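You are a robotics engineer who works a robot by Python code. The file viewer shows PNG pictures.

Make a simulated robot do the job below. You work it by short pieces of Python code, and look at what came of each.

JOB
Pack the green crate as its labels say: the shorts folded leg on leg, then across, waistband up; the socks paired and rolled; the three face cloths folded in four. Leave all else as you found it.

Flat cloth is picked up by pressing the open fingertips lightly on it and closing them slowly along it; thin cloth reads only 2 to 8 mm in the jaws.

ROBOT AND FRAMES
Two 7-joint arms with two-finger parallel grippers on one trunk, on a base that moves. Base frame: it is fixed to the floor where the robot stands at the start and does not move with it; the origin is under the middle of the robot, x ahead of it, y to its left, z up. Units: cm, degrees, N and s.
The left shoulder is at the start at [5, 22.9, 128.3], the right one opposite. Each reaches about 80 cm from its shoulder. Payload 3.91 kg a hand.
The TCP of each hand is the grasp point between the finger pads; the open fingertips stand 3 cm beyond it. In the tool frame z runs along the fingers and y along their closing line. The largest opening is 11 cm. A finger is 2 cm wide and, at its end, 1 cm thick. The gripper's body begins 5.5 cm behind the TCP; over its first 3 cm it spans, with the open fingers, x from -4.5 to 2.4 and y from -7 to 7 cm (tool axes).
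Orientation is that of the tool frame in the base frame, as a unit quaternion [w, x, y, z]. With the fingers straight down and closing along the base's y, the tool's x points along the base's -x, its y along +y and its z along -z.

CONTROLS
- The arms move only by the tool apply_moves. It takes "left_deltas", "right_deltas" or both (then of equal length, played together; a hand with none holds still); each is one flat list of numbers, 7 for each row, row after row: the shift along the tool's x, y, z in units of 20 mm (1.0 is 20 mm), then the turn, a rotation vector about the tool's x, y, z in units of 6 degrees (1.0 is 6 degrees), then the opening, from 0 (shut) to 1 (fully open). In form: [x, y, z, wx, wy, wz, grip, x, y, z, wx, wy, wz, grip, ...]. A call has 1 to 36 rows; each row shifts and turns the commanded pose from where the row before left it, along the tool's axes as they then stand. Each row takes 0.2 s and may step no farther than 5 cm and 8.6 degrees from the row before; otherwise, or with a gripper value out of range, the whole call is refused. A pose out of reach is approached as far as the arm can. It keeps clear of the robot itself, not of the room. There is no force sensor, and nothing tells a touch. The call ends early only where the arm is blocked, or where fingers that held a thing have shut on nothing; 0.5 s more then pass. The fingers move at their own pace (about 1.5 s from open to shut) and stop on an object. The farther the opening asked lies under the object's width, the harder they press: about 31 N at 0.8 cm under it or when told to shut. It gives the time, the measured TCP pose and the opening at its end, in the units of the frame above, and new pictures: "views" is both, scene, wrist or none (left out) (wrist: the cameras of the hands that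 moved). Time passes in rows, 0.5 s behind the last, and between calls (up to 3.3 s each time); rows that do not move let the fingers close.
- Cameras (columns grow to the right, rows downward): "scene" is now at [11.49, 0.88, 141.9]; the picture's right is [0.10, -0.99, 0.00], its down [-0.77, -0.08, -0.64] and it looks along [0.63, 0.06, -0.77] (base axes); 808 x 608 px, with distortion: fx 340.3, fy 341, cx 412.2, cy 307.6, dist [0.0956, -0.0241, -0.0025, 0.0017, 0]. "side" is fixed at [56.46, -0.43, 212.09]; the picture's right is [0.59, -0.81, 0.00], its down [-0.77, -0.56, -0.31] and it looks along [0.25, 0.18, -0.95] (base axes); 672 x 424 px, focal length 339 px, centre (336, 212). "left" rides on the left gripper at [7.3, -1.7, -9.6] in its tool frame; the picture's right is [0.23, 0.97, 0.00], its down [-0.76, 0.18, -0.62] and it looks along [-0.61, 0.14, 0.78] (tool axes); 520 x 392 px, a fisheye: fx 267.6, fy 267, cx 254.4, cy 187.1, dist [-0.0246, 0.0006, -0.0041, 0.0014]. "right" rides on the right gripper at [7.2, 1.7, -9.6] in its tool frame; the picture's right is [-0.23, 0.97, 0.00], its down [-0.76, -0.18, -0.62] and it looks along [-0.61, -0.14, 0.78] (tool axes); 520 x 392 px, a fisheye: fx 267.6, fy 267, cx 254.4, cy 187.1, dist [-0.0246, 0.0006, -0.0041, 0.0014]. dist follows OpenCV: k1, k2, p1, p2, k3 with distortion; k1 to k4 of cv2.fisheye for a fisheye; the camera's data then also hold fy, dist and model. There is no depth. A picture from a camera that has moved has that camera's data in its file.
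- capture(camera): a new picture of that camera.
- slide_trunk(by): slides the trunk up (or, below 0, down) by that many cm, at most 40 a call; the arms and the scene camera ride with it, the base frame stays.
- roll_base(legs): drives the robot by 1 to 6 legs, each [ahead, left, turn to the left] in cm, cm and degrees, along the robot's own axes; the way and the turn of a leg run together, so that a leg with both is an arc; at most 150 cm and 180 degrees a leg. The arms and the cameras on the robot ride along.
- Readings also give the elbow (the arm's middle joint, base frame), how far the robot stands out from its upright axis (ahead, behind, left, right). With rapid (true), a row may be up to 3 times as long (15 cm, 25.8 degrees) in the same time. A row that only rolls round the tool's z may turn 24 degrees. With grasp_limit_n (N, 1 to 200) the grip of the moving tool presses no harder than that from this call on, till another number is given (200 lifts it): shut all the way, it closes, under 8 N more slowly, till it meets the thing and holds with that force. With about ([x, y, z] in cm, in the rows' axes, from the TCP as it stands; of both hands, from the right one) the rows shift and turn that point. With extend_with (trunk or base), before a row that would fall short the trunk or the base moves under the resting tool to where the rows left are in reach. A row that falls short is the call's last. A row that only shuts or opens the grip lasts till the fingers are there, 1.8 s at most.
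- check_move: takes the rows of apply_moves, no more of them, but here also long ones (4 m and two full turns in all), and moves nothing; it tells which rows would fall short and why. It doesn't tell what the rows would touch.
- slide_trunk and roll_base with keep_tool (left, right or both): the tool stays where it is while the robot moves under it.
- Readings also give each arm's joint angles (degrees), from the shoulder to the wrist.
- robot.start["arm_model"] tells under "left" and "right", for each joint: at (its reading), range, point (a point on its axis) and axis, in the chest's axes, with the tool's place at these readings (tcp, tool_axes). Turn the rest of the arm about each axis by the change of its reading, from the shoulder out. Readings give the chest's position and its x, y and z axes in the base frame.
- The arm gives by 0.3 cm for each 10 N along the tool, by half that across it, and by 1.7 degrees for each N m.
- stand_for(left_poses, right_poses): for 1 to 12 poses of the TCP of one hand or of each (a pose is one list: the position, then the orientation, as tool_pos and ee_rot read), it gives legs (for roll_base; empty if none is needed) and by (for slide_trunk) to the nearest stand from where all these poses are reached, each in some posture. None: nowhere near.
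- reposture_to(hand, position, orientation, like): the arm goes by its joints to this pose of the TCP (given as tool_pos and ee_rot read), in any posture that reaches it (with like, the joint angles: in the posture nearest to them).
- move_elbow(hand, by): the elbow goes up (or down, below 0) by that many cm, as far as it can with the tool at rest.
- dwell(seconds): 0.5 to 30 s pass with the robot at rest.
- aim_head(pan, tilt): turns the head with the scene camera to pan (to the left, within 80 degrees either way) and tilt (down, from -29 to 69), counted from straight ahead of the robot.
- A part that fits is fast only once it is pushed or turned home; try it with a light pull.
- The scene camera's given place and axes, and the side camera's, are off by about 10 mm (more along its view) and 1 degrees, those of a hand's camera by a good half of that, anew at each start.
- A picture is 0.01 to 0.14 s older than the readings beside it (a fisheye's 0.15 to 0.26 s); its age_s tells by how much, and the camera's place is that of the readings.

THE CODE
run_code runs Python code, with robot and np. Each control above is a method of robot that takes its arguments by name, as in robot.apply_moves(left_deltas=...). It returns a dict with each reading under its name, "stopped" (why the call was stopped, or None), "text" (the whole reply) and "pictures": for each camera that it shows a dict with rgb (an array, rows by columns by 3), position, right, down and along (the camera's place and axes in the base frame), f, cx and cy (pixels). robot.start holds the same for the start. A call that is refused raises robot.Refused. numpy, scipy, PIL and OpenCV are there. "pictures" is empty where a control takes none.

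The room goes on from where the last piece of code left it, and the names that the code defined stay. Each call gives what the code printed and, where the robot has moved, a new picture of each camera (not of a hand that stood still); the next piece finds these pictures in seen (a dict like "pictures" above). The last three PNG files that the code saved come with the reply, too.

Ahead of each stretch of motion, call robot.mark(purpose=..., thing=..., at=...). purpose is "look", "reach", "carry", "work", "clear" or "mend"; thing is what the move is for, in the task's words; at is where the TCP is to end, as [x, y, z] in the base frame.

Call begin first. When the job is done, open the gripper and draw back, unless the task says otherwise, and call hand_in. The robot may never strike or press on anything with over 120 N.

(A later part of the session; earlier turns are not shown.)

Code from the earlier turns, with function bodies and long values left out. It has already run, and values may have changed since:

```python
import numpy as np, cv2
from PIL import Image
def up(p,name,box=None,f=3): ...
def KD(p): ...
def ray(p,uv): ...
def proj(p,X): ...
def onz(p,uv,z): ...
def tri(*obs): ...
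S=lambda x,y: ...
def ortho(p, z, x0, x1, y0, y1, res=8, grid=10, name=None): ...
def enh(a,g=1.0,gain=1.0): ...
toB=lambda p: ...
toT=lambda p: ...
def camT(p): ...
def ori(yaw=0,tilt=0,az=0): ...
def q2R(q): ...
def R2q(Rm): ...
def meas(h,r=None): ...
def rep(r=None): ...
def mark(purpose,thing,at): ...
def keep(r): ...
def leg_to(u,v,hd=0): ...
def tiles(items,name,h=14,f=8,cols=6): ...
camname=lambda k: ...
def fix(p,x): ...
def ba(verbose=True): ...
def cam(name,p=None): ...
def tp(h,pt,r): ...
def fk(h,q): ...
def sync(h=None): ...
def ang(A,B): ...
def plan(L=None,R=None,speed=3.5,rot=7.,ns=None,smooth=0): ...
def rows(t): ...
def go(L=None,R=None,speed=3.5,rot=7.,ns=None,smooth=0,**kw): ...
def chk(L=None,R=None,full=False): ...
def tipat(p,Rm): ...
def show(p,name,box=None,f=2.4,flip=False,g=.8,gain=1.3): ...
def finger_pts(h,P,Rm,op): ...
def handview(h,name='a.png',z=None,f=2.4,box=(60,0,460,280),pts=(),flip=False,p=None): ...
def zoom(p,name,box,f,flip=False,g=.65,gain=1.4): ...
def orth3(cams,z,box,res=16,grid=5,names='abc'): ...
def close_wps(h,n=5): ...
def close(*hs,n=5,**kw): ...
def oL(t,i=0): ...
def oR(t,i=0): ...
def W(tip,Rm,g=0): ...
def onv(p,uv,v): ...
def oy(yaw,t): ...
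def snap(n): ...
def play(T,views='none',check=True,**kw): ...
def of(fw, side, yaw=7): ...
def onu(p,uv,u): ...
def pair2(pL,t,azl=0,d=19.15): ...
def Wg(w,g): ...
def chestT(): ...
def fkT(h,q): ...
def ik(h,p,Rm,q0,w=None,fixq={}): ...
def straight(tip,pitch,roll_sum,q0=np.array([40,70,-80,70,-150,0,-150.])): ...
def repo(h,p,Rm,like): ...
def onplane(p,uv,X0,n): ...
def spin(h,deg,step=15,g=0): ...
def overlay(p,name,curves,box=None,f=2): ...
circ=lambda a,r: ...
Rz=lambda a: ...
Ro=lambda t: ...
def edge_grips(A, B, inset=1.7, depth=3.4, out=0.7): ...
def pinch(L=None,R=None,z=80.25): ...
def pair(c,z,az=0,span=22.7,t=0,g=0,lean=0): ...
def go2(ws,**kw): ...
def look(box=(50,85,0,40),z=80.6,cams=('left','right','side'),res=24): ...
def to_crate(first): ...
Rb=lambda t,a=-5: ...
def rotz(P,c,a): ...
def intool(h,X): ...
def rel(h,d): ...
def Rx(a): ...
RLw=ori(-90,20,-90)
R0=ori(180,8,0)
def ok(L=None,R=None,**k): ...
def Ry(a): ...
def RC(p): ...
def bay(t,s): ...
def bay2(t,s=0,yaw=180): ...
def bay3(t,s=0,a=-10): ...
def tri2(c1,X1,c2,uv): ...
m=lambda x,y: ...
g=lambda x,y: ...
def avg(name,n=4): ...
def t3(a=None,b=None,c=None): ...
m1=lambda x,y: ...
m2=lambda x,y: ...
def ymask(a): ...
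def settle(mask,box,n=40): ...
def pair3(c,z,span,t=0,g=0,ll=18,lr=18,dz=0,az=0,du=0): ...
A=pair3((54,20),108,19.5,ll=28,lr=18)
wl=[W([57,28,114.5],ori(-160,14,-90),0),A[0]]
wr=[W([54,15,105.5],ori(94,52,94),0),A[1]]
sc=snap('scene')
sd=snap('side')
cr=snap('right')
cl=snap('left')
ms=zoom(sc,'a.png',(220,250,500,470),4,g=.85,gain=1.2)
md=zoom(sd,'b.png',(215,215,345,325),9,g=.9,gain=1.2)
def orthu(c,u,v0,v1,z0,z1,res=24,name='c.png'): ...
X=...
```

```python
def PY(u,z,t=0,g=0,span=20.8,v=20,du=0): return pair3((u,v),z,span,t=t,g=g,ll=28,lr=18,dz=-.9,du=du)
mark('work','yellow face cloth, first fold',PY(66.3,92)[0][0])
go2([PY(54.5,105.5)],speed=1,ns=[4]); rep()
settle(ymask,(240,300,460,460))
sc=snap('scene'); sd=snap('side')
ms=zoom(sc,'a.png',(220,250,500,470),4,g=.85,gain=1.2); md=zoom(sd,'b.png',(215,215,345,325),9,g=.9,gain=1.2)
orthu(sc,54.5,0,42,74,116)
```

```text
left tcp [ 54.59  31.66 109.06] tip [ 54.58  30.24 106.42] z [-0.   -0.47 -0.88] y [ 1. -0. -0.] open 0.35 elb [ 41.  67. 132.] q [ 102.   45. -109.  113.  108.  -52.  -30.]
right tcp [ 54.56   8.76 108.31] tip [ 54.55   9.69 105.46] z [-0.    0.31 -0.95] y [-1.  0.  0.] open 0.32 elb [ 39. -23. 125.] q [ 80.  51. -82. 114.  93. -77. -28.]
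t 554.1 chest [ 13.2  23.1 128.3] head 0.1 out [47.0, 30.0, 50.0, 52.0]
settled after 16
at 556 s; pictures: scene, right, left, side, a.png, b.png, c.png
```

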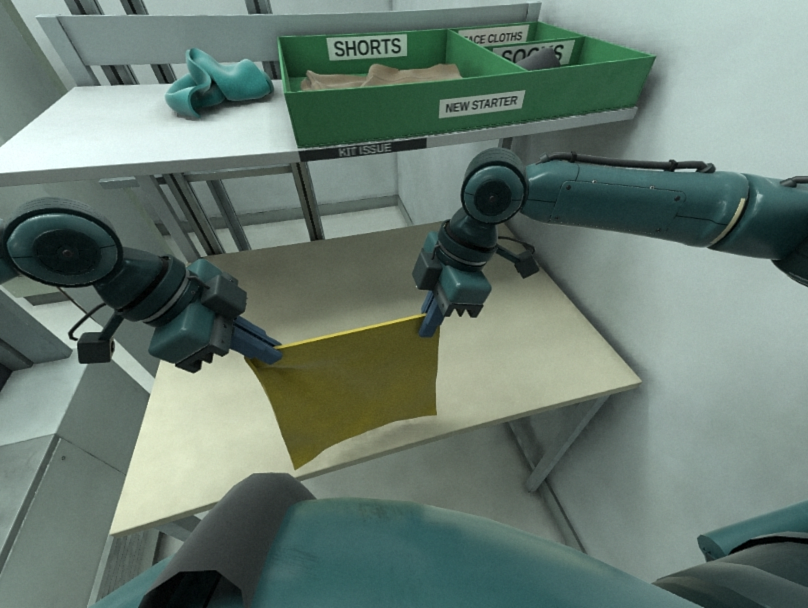

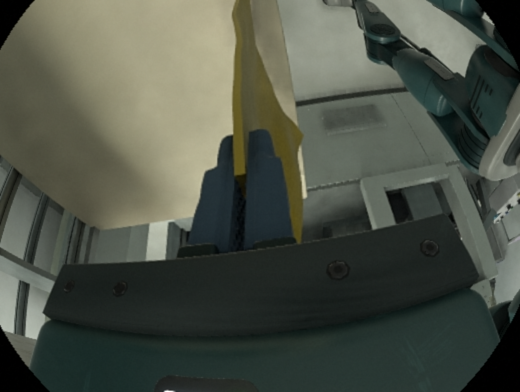

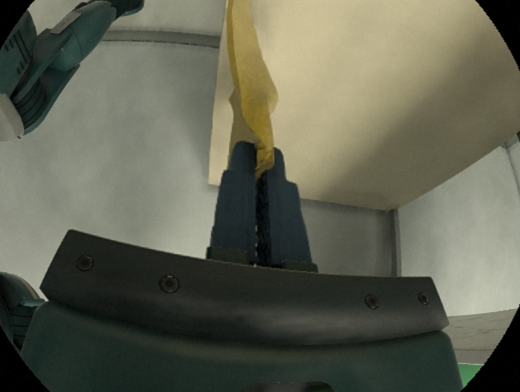

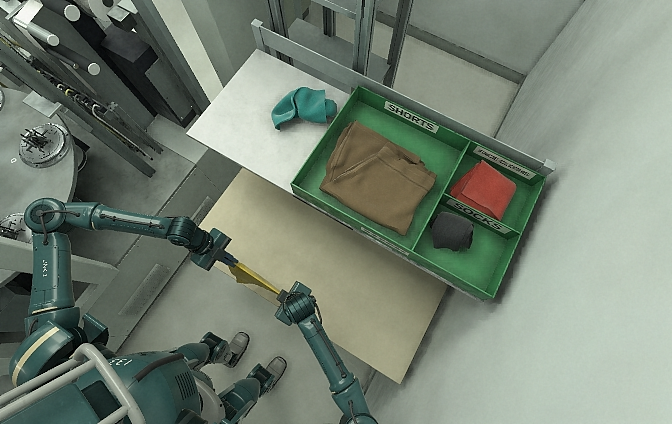

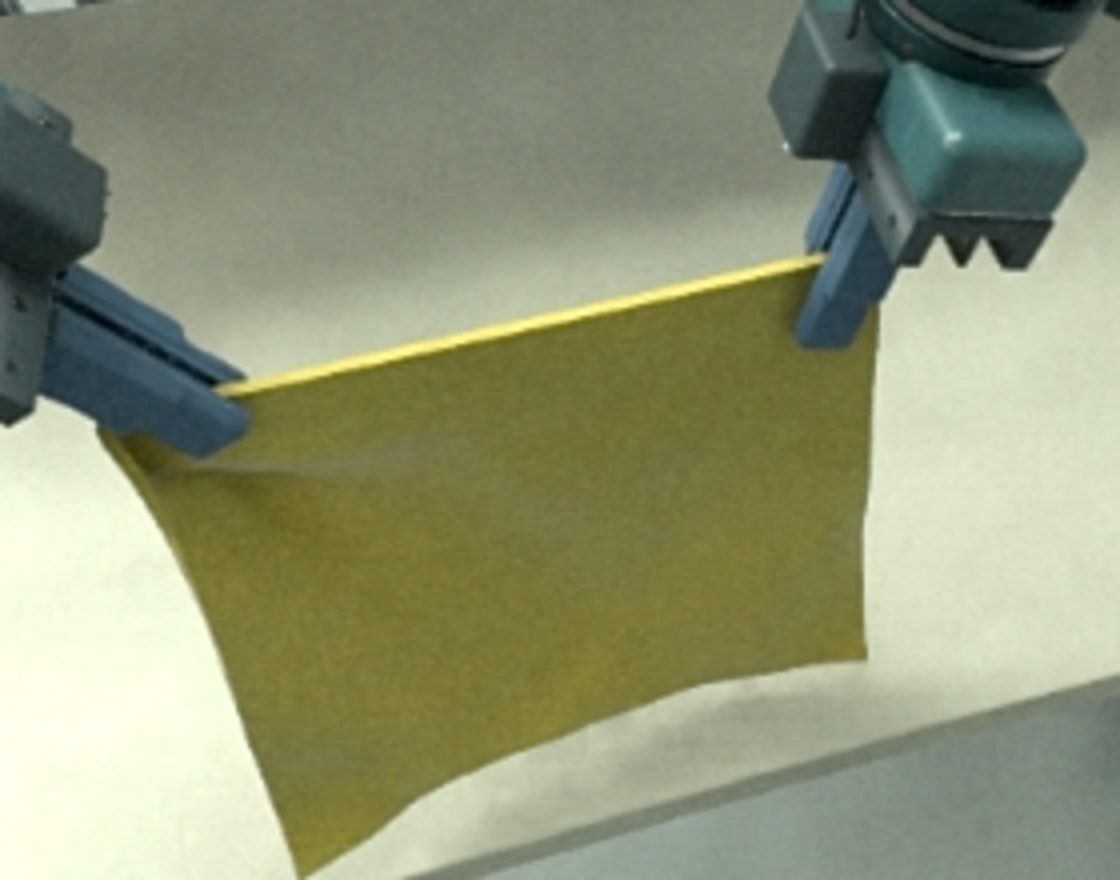

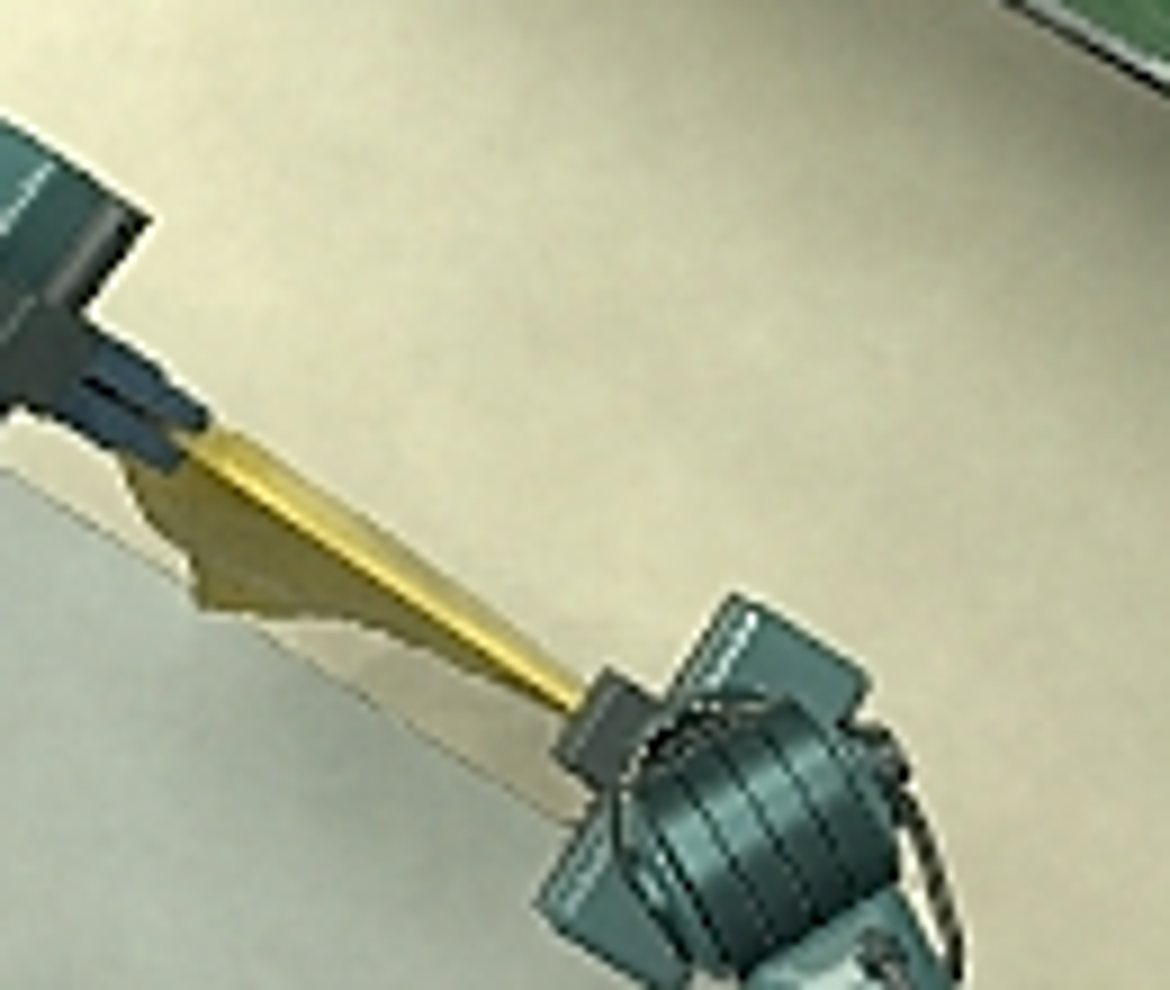

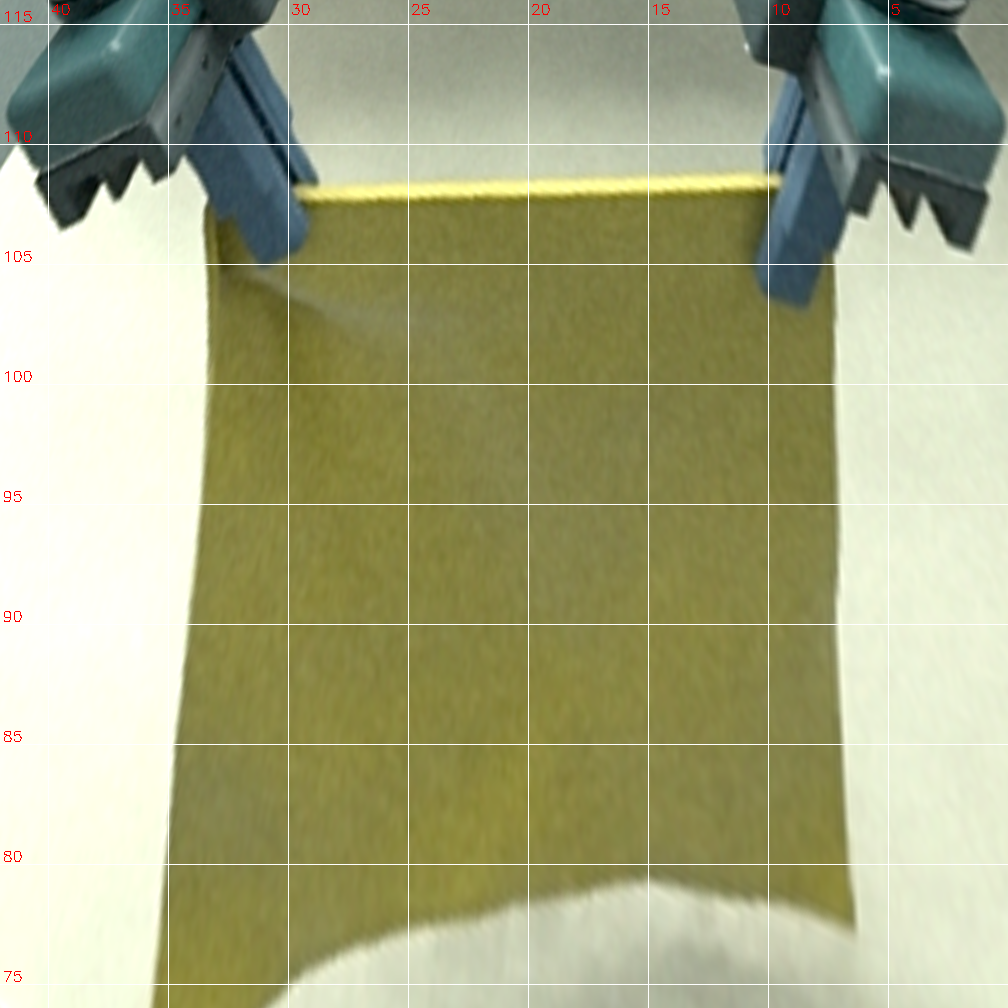

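```python
def PY(u,z,t=0,g=0,span=20.4,v=20,du=0,ll=22): return pair3((u,v),z,span,t=t,g=g,ll=ll,lr=18,dz=-.9,du=du)
go2([PY(56.3,103.6),PY(60.5,99.2),PY(66.8,91.8)],speed=1.8,smooth=1); rep()
sc=snap('scene'); sd=snap('side'); cl=snap('left'); cr=snap('right')
orth3([sc,cl,cr],80.7,(45,75,0,40),res=26,names='abc')
```

```text
left tcp [66.81 31.25 95.49] tip [66.81 30.12 92.71] z [ 0.   -0.38 -0.93] y [ 1.   -0.01  0.  ] open 0.35 elb [ 47.  58. 125.] q [  84.   25. -110.   73.  110.  -52.  -52.]
right tcp [66.83  8.83 94.69] tip [66.84  9.77 91.84] z [ 0.    0.31 -0.95] y [-1.  0. -0.] open 0.32 elb [ 44. -15. 119.] q [ 70.  33. -86.  74.  90. -67. -53.]
t 558.4 chest [ 13.2  23.1 128.4] head 0.1 out [59.0, 30.0, 41.0, 45.0]
at 559 s; pictures: scene, right, left, side, a.png, b.png, c.png
```

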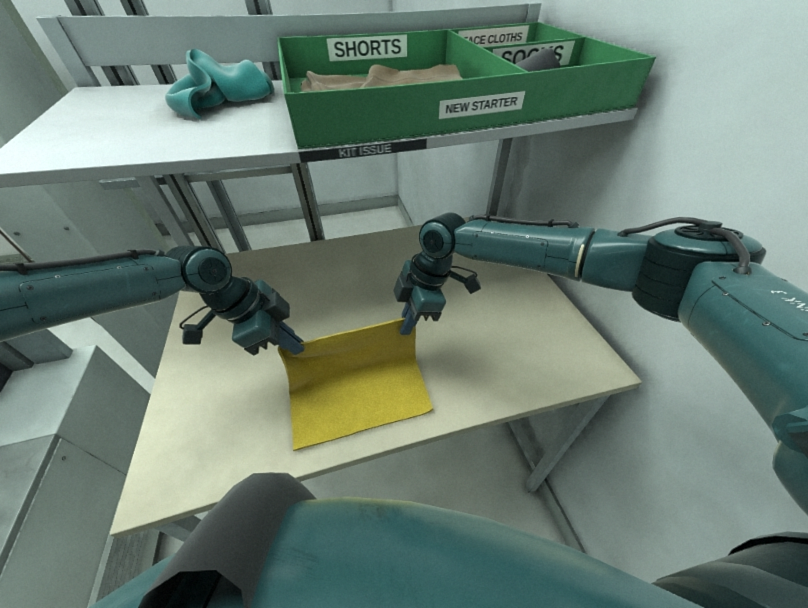

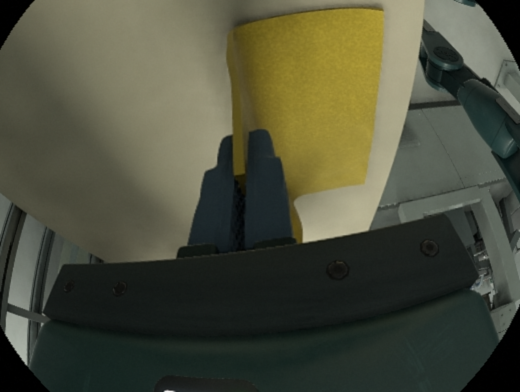

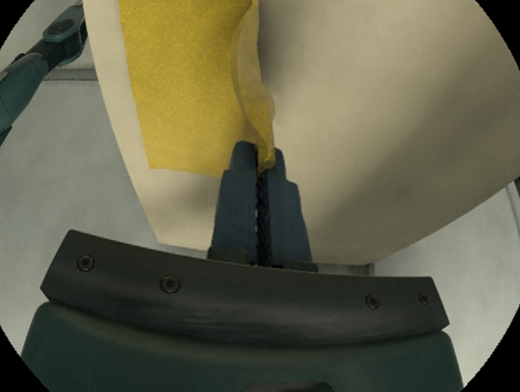

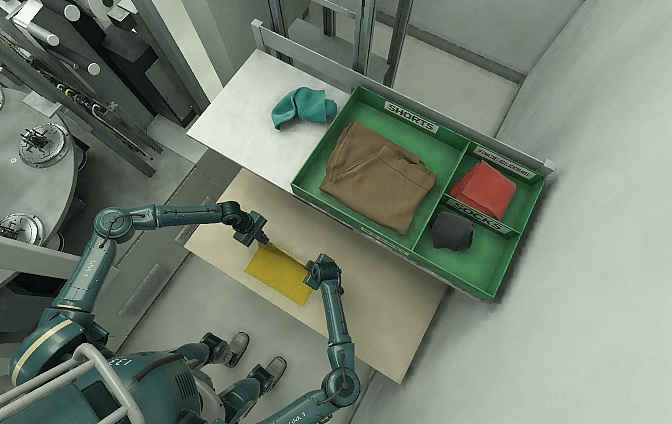

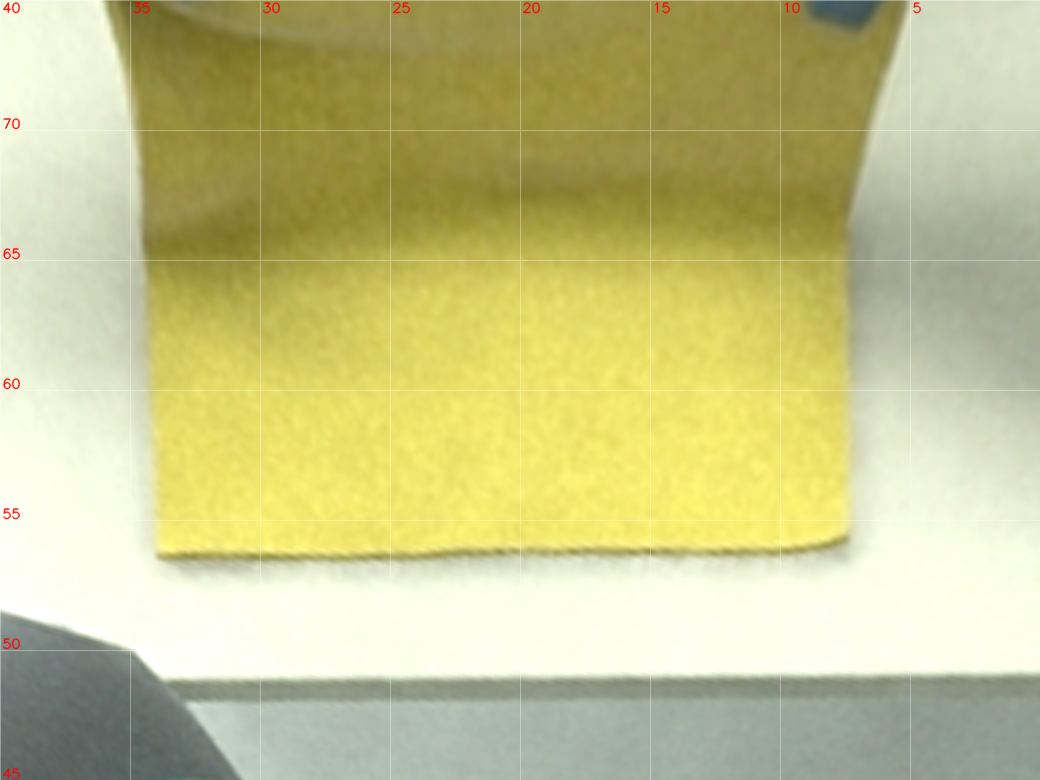

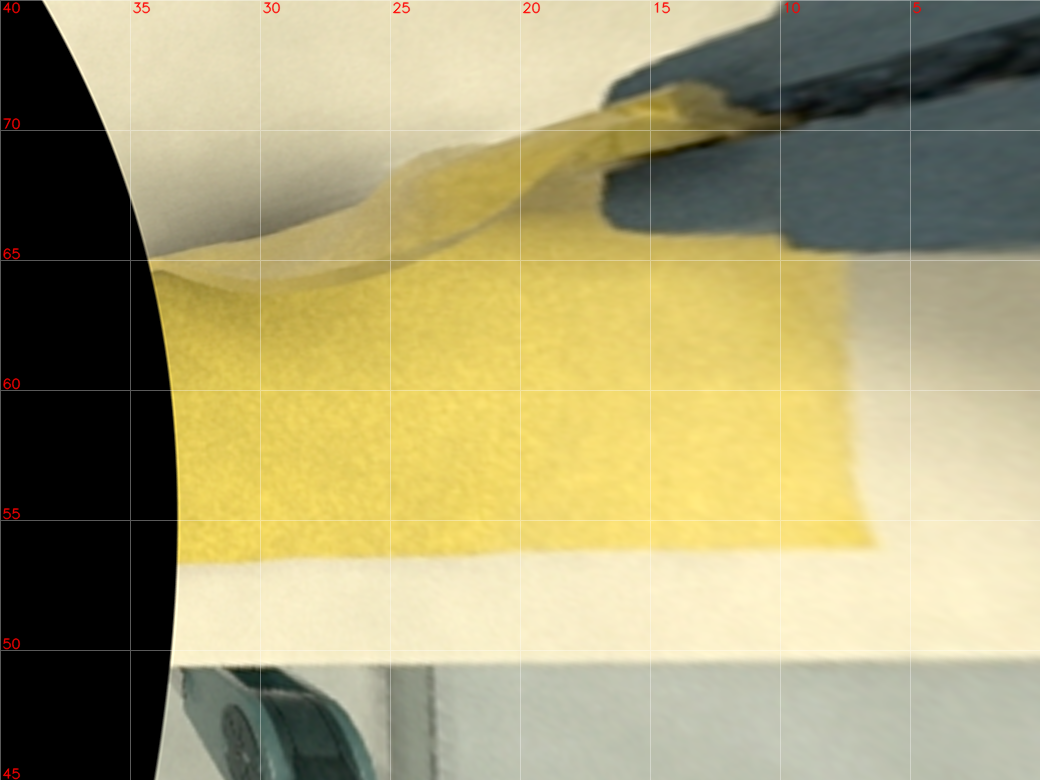

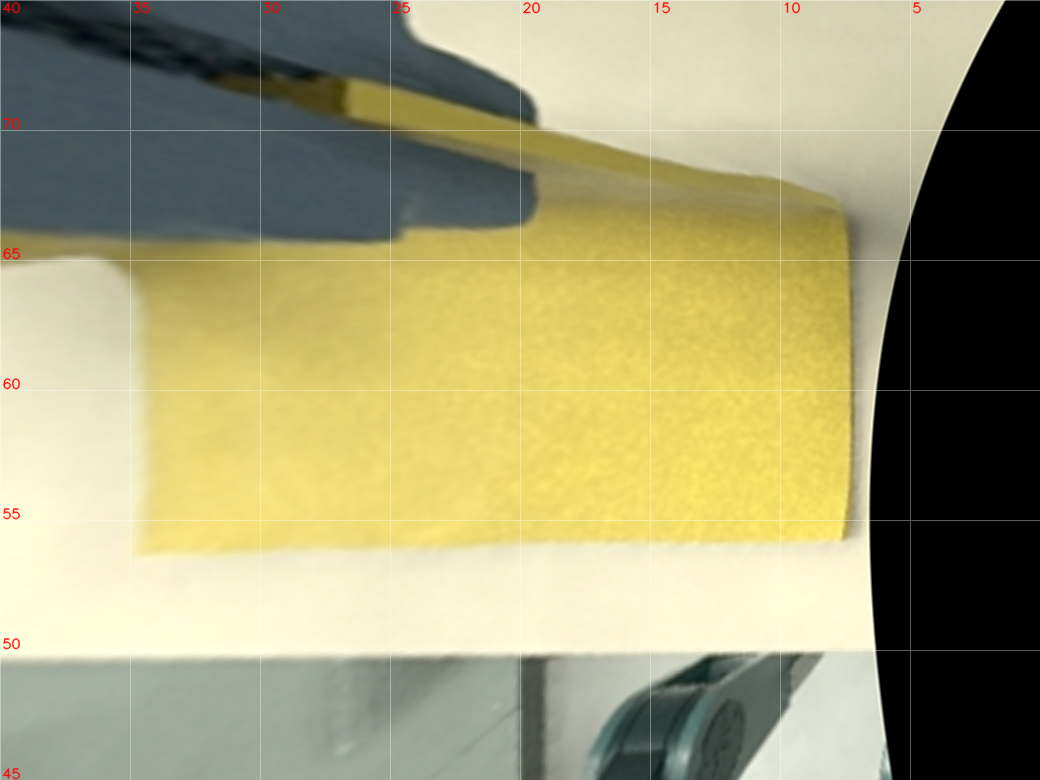

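```python
def PF(u,z,t,g=0,span=20.4,dz=0,du=0,lean=None): return pair3((u,20.1),z,span,t=t,g=g,ll=lean or 22,lr=lean or 18,dz=dz,du=du)
go2([PF(63,90.2,10,dz=-.7,du=-.1),PF(58.8,86.5,20,dz=-.4,du=-.4),PF(56.6,82.25,26,du=-.6)],speed=1.8,smooth=1); rep()
sc=snap('scene'); cl=snap('left'); cr=snap('right')
orth3([sc],81,(45,75,0,40),res=26,names='a'); show(cl,'b.png',(60,0,460,280),2.6); show(cr,'c.png',(60,0,460,280),2.6)
```

```text
left tcp [54.82 31.34 84.77] tip [56.03 30.2  82.27] z [ 0.4  -0.38 -0.83] y [0.9  0.   0.44] open 0.35 elb [ 41.  63. 117.] q [  66.   37. -115.  104.   23.  -37.   10.]
right tcp [55.39  8.99 84.84] tip [56.65  9.91 82.28] z [ 0.42  0.31 -0.85] y [-0.9   0.   -0.44] open 0.32 elb [ 35. -21. 114.] q [ 49.  48. -92. 106.  30. -42. -14.]
t 561.4 chest [ 13.2  23.1 128.3] head 0.1 out [45.0, 30.0, 47.0, 50.0]
at 561 s; pictures: scene, right, left, side, a.png, b.png, c.png
```

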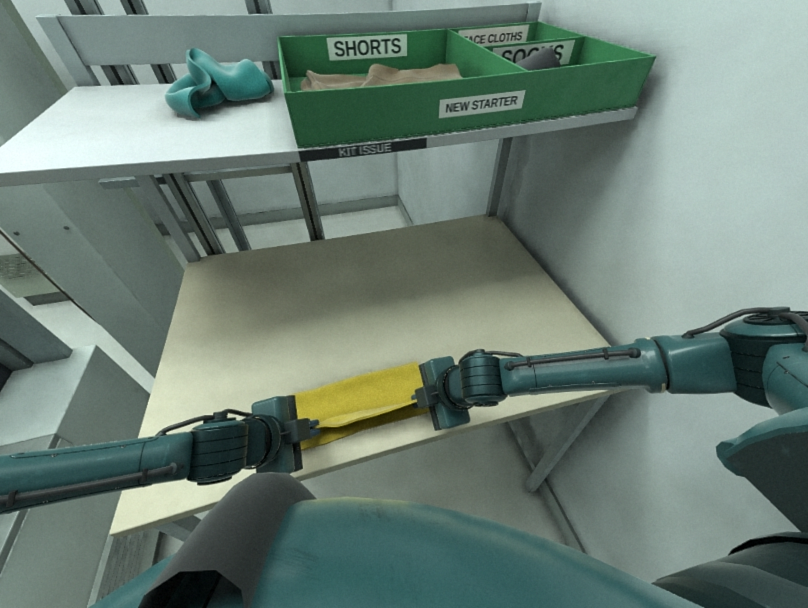

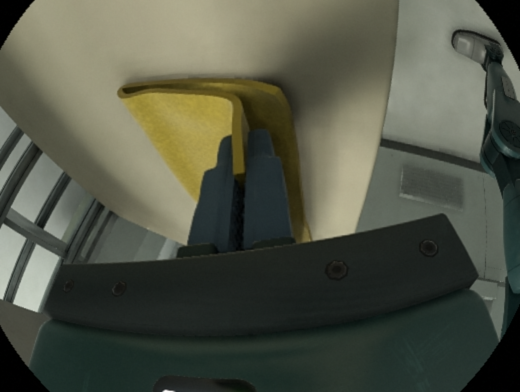

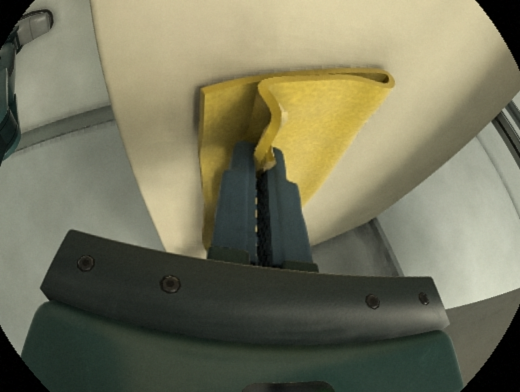

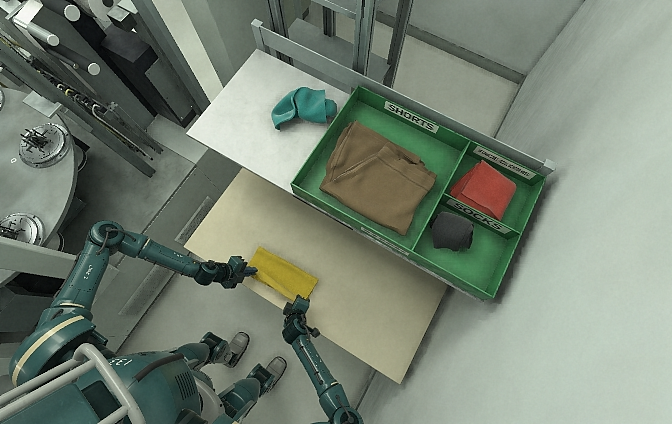

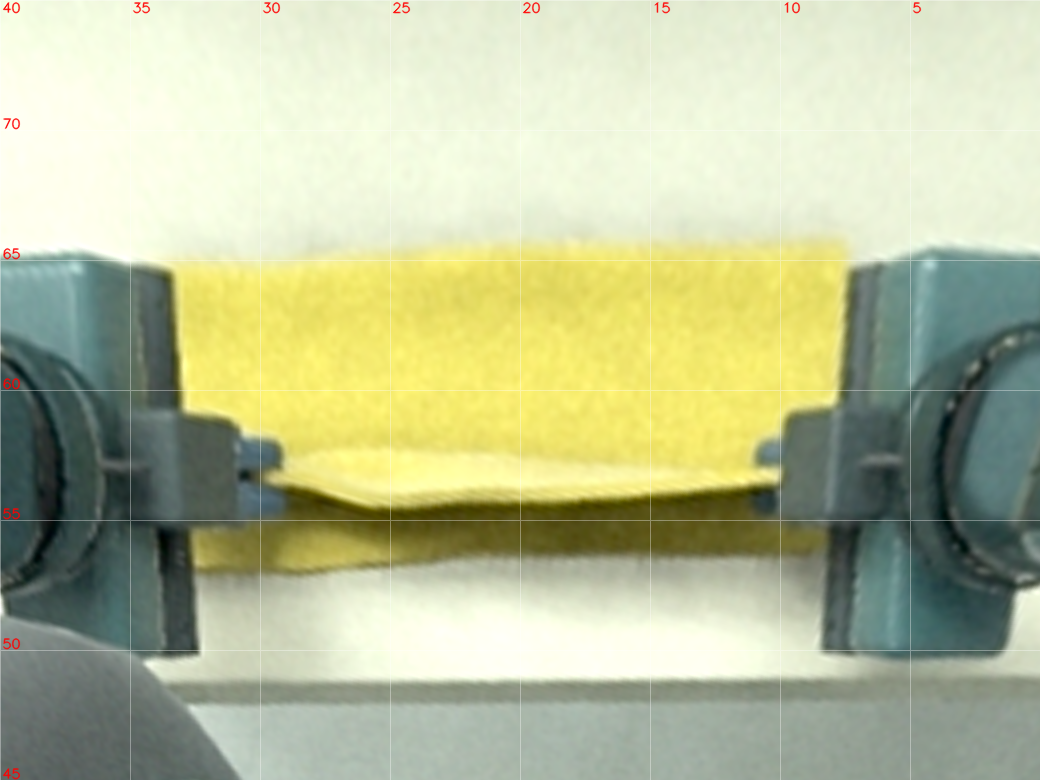

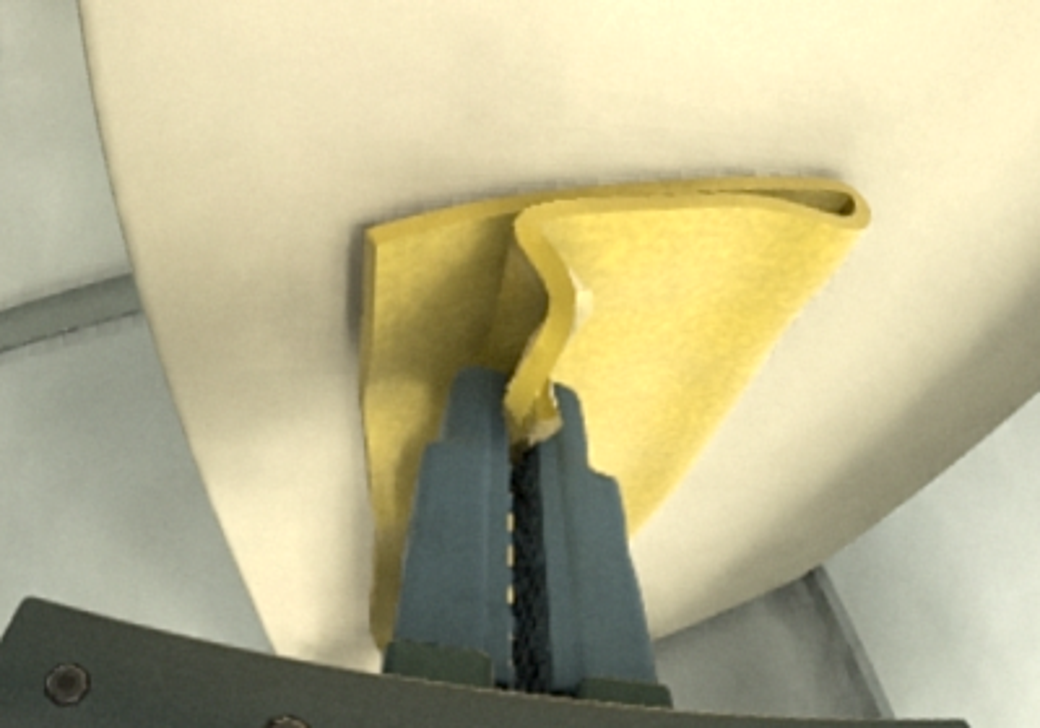

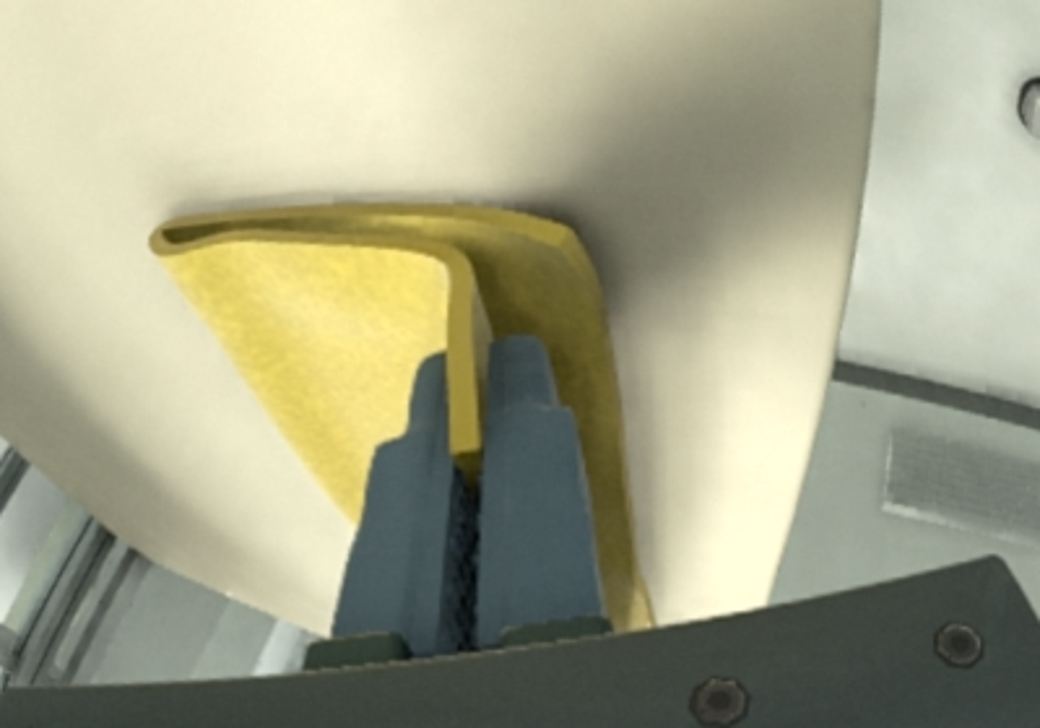

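```python
m=lambda x,y:(x/2.6+60-.5,y/2.6-.5)
print('left corner',onz(cl,m(370,232),80.6),'fold',onv(cl,m(868,215),onz(cl,m(370,232),80.6)[1]), 'bend',onv(cl,m(522,215),33.6))
print('right corner',onz(cr,m(570,237),80.9),'fold',onv(cr,m(152,240),7.2),'bend',onv(cr,m(455,255),7.3),'top',onv(cr,m(465,452),7.8))
```

```text
left corner [53.22 34.12 80.6 ] fold [65.76 34.12 80.54] bend [56.35 33.6  79.97]
right corner [54.87  6.93 80.9 ] fold [66.58  7.2  80.85] bend [57.09  7.3  81.22] top [55.32  7.8  85.04]
at 561 s; pictures: none, as the robot has not moved
```

```python
A=PF(56.4,82.5,26,g=.25,du=-.6); B=PF(55.8,83.6,25,g=.28,span=29,du=-.6); C=PF(55.5,88,18,g=.4,span=35,lean=14)
mark('clear','yellow face cloth',C[1][0])
go(L=[A[0],B[0],W([57,45,90],RLw,.2)],R=[A[1],B[1],C[1]],speed=[1,1.8,3],ns=[2]); rep()
sc=snap('scene'); cr=snap('right')
orth3([sc],81,(45,75,0,40),res=26,names='a'); show(cr,'c.png',(60,0,460,280),2.6)
```

```text
left tcp [57.02 46.01 92.79] tip [57.01 44.96 89.98] z [-0.   -0.35 -0.94] y [ 1. -0. -0.] open 2.26 elb [ 38.  70. 126.] q [  87.   53. -119.   98.  103.  -46.  -56.]
right tcp [54.66  1.86 90.82] tip [55.57  2.59 88.05] z [ 0.3   0.24 -0.92] y [-0.95 -0.   -0.31] open 4.44 elb [ 33. -26. 120.] q [ 60.  60. -94. 114.  53. -49. -28.]
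t 564.0 chest [ 13.2  23.1 128.3] head 0.1 out [50.0, 30.0, 54.0, 55.0]
at 564 s; pictures: scene, right, left, side, a.png, c.png
```

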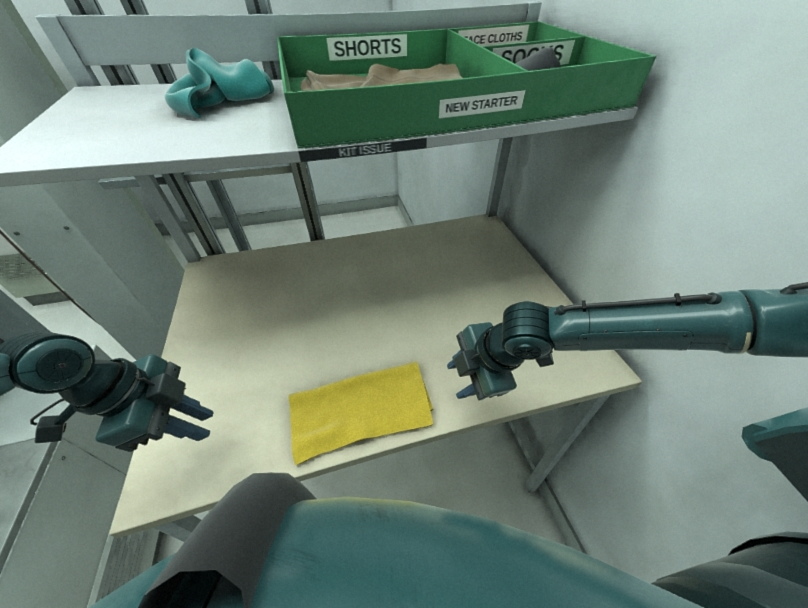

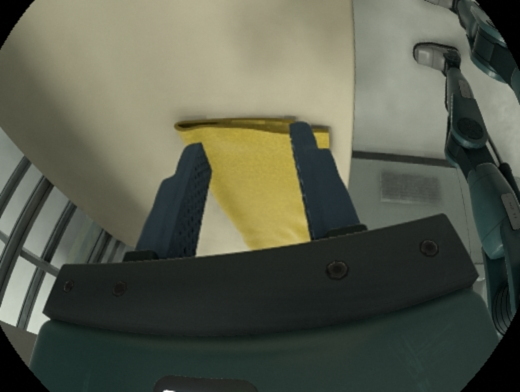

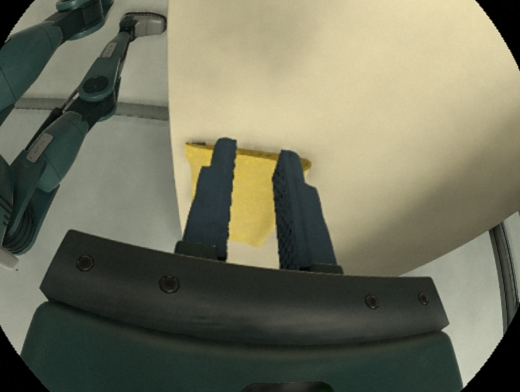

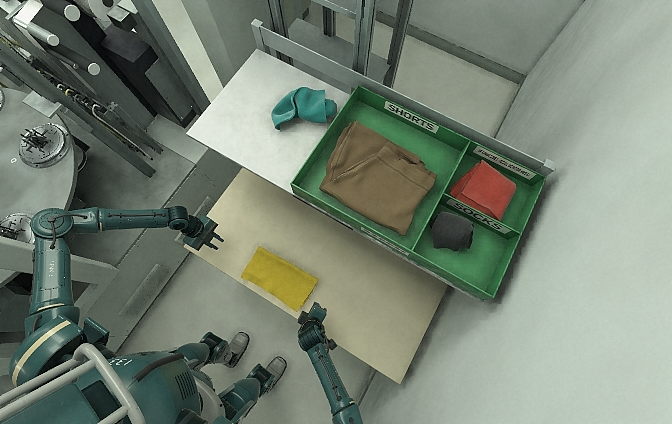

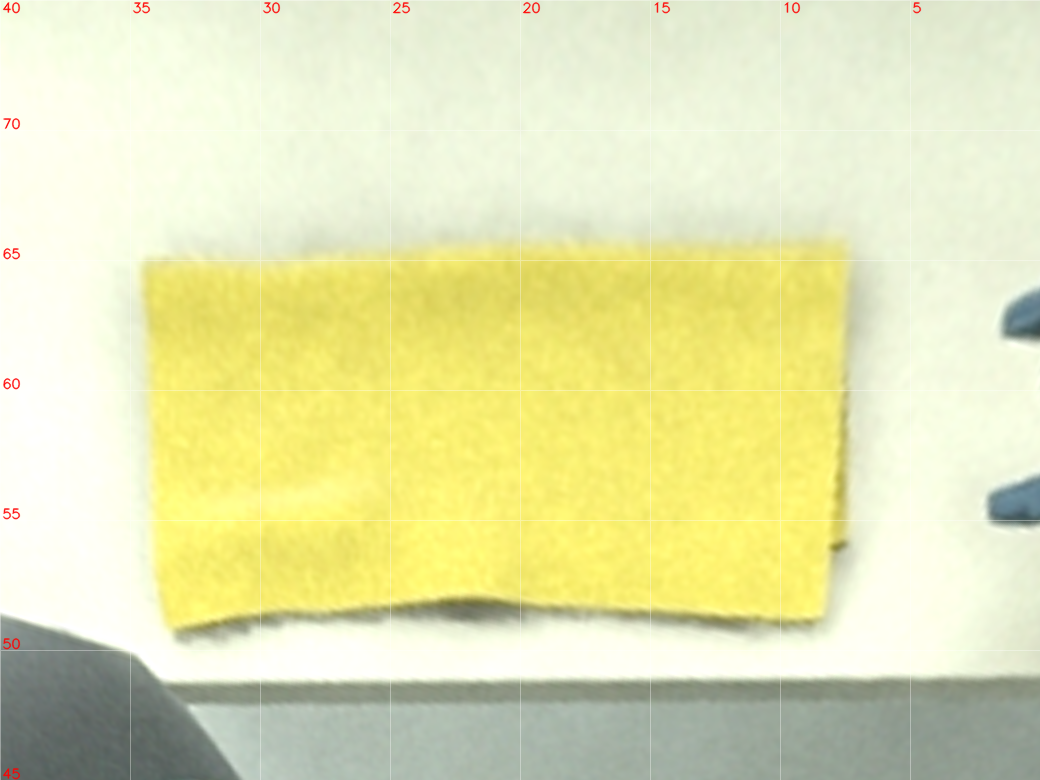

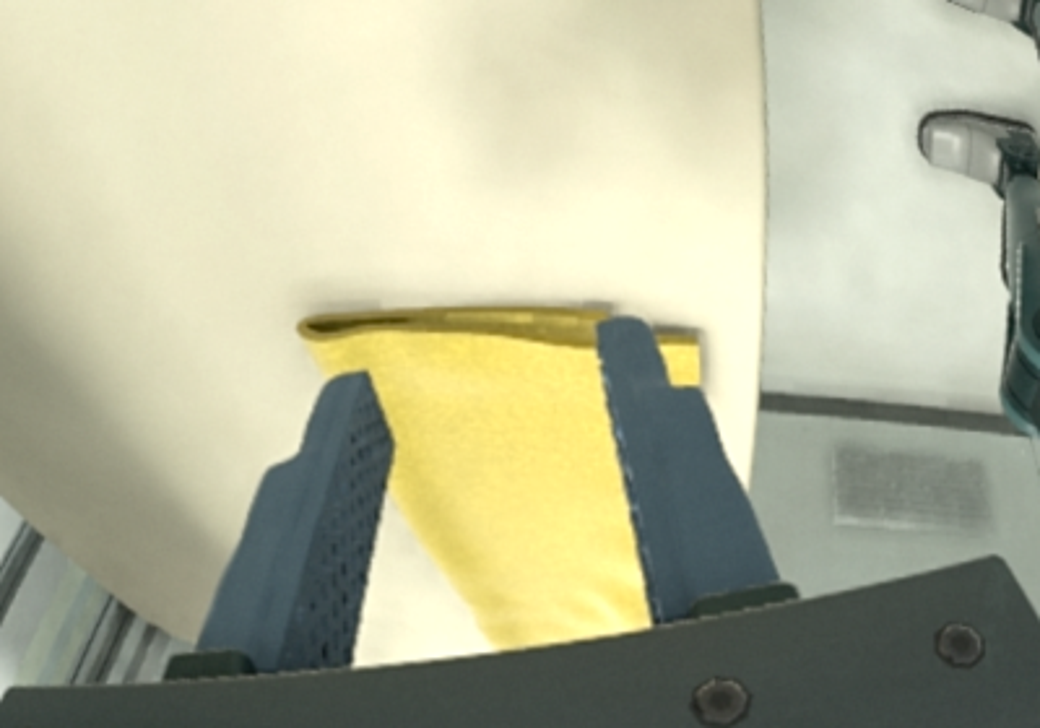

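```python
RF2=Rx(-3.5)@ori(180,8,0)
uc=59.2; vc=32.35
wr=[W([57.5,17,88],ori(135,12,0),.5),W([uc,vc-1,85],RF2,.5),W([uc,vc,82],RF2,.5),W([uc,vc,80.5],RF2,.5)]
wl=[W([58,49,91],RLw,.2)]
arc=lambda vc,ve:[W([uc,vc-1.15,83],R0,0),W([uc,vc-3.65,86.3],R0,0),W([uc,vc-6.95,89.7],Rx(8)@R0,0),W([uc,vc-10,90.3],Rx(18)@R0,0),W([uc,vc-14,88],Rx(38)@R0,0),W([uc,ve+1.5,85.2],Rx(52)@R0,0),W([uc,ve,83.25],Rx(55)@R0,0)]
print(ok(R=wr+arc(vc,14.3),rot=8.4))
mark('reach','yellow face cloth, left end of the strip',tipat([uc,vc,80.5],RF2))
go(L=wl,R=wr,speed=[3.5,3.5,2,1],rot=8.4); rep()
p=handview('right','a.png',z=80.6)
```

```text
(False, 'right hand would fall short: row 27 (row 27: joint 7 at its end (1 is at the shoulder); short by 0.6 cm and 1.0 degrees; another posture of the arm reaches the last pose; with extend_with the robot looks for a place from which the rows are in reach)')
left tcp [58.05 49.98 93.8 ] tip [58.05 48.94 90.99] z [-0.   -0.35 -0.94] y [ 1. -0.  0.] open 2.26 elb [ 36.  71. 126.] q [  87.   57. -116.   94.  107.  -50.  -64.]
right tcp [58.87 32.55 83.65] tip [59.28 32.35 80.68] z [ 0.14 -0.07 -0.99] y [-0.   -1.    0.07] open 5.6 elb [ 45.   9. 115.] q [  65.  -13. -108.   50.   68.  -67. -107.]
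t 567.5 chest [ 13.2  23.1 128.2] head 0.1 out [54.0, 30.0, 55.0, 30.0]
at 568 s; pictures: scene, right, left, side, a.png
```

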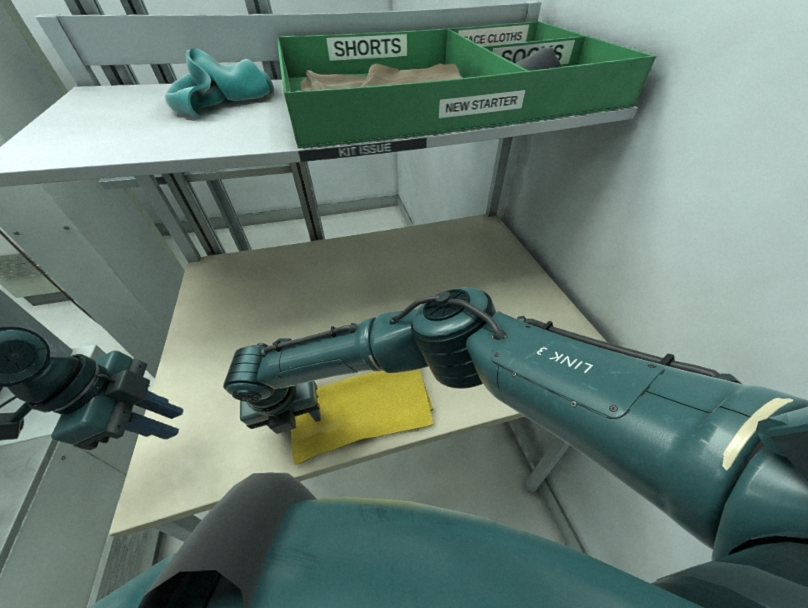

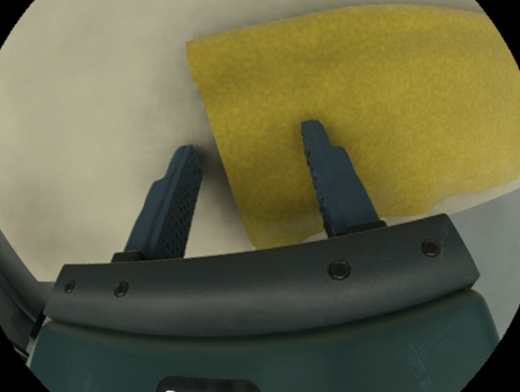

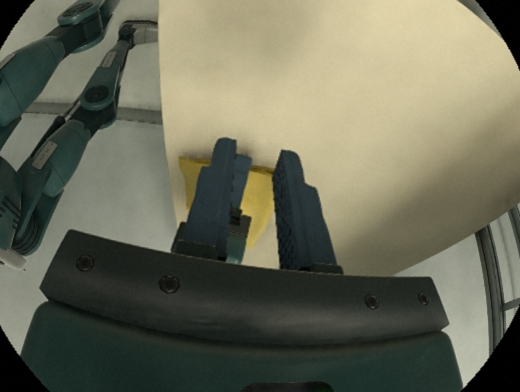

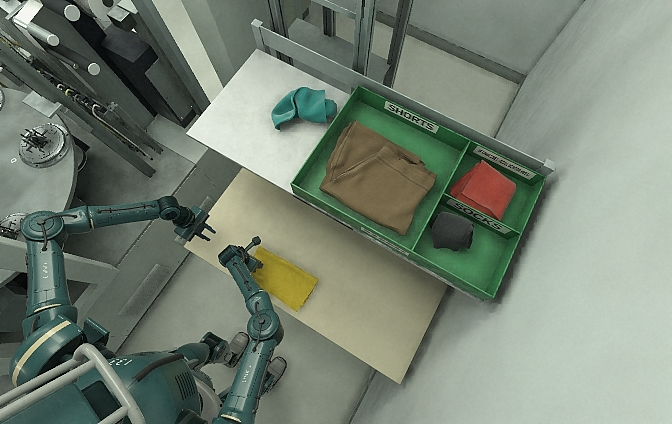

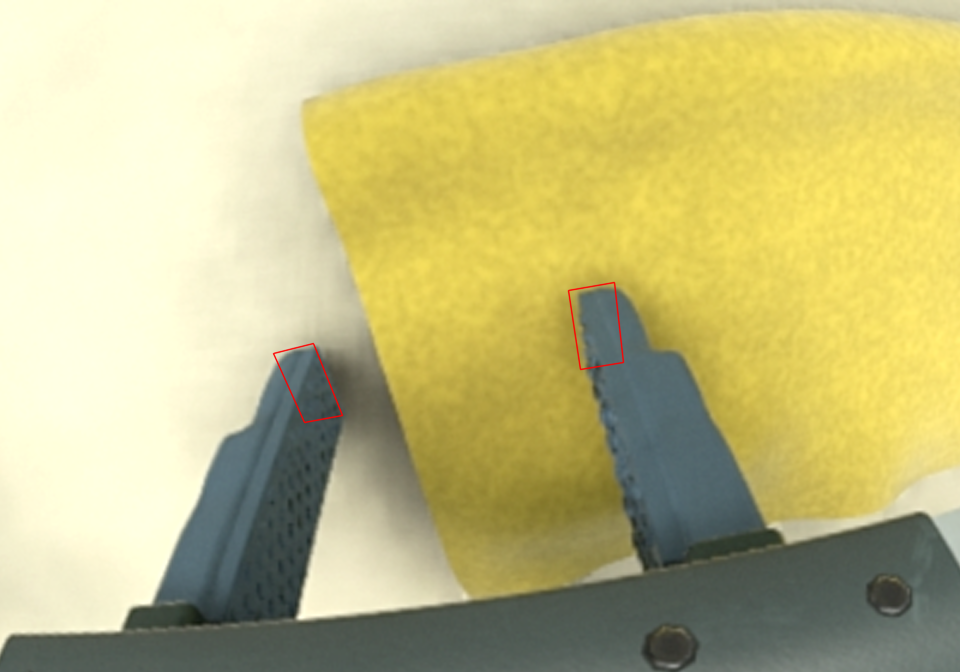

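```python
go(R=[W([uc,vc,80.42],RF2,.5),(None,None,0)]); rep()
def arc(vc,ve,a=-6): return [W([uc,vc-1.15,83],R0,0),W([uc,vc-3.65,86.3],R0,0),W([uc,vc-6.95,89.7],Rx(8)@R0,0),W([uc,vc-10,90.3],Rx(18)@R0,0),W([uc,vc-14,88],Rz(a/2)@Rx(38)@R0,0),W([uc,ve+1.5,85.2],Rz(a)@Rx(50)@R0,0),W([uc,ve,83.25],Rz(a)@Rx(53)@R0,0)]
for a in (0,-4,-8): print(a,ok(R=arc(vc,14.3,a),speed=2.2))
sc=snap('scene'); cr=snap('right'); orth3([sc],81,(45,75,0,40),res=26,names='b'); show(cr,'a.png',(60,0,460,280),2.4,g=.9,gain=1.2)
```

```text
left tcp [58.04 49.96 93.78] tip [58.04 48.92 90.97] z [-0.   -0.35 -0.94] y [ 1. -0. -0.] open 2.26 elb [ 36.  71. 126.] q [  87.   57. -116.   94.  107.  -50.  -64.]
right tcp [59.   32.54 83.72] tip [59.41 32.34 80.75] z [ 0.14 -0.07 -0.99] y [ 0.   -1.    0.07] open 0.7 elb [ 45.   9. 115.] q [  65.  -13. -108.   50.   68.  -67. -107.]
t 569.2 chest [ 13.2  23.1 128.2] head 0.1 out [54.0, 30.0, 55.0, 30.0]
0 (True, 'every row is in reach')
-4 (True, 'every row is in reach')
-8 (True, 'every row is in reach')
at 569 s; pictures: scene, right, side, b.png, a.png
```

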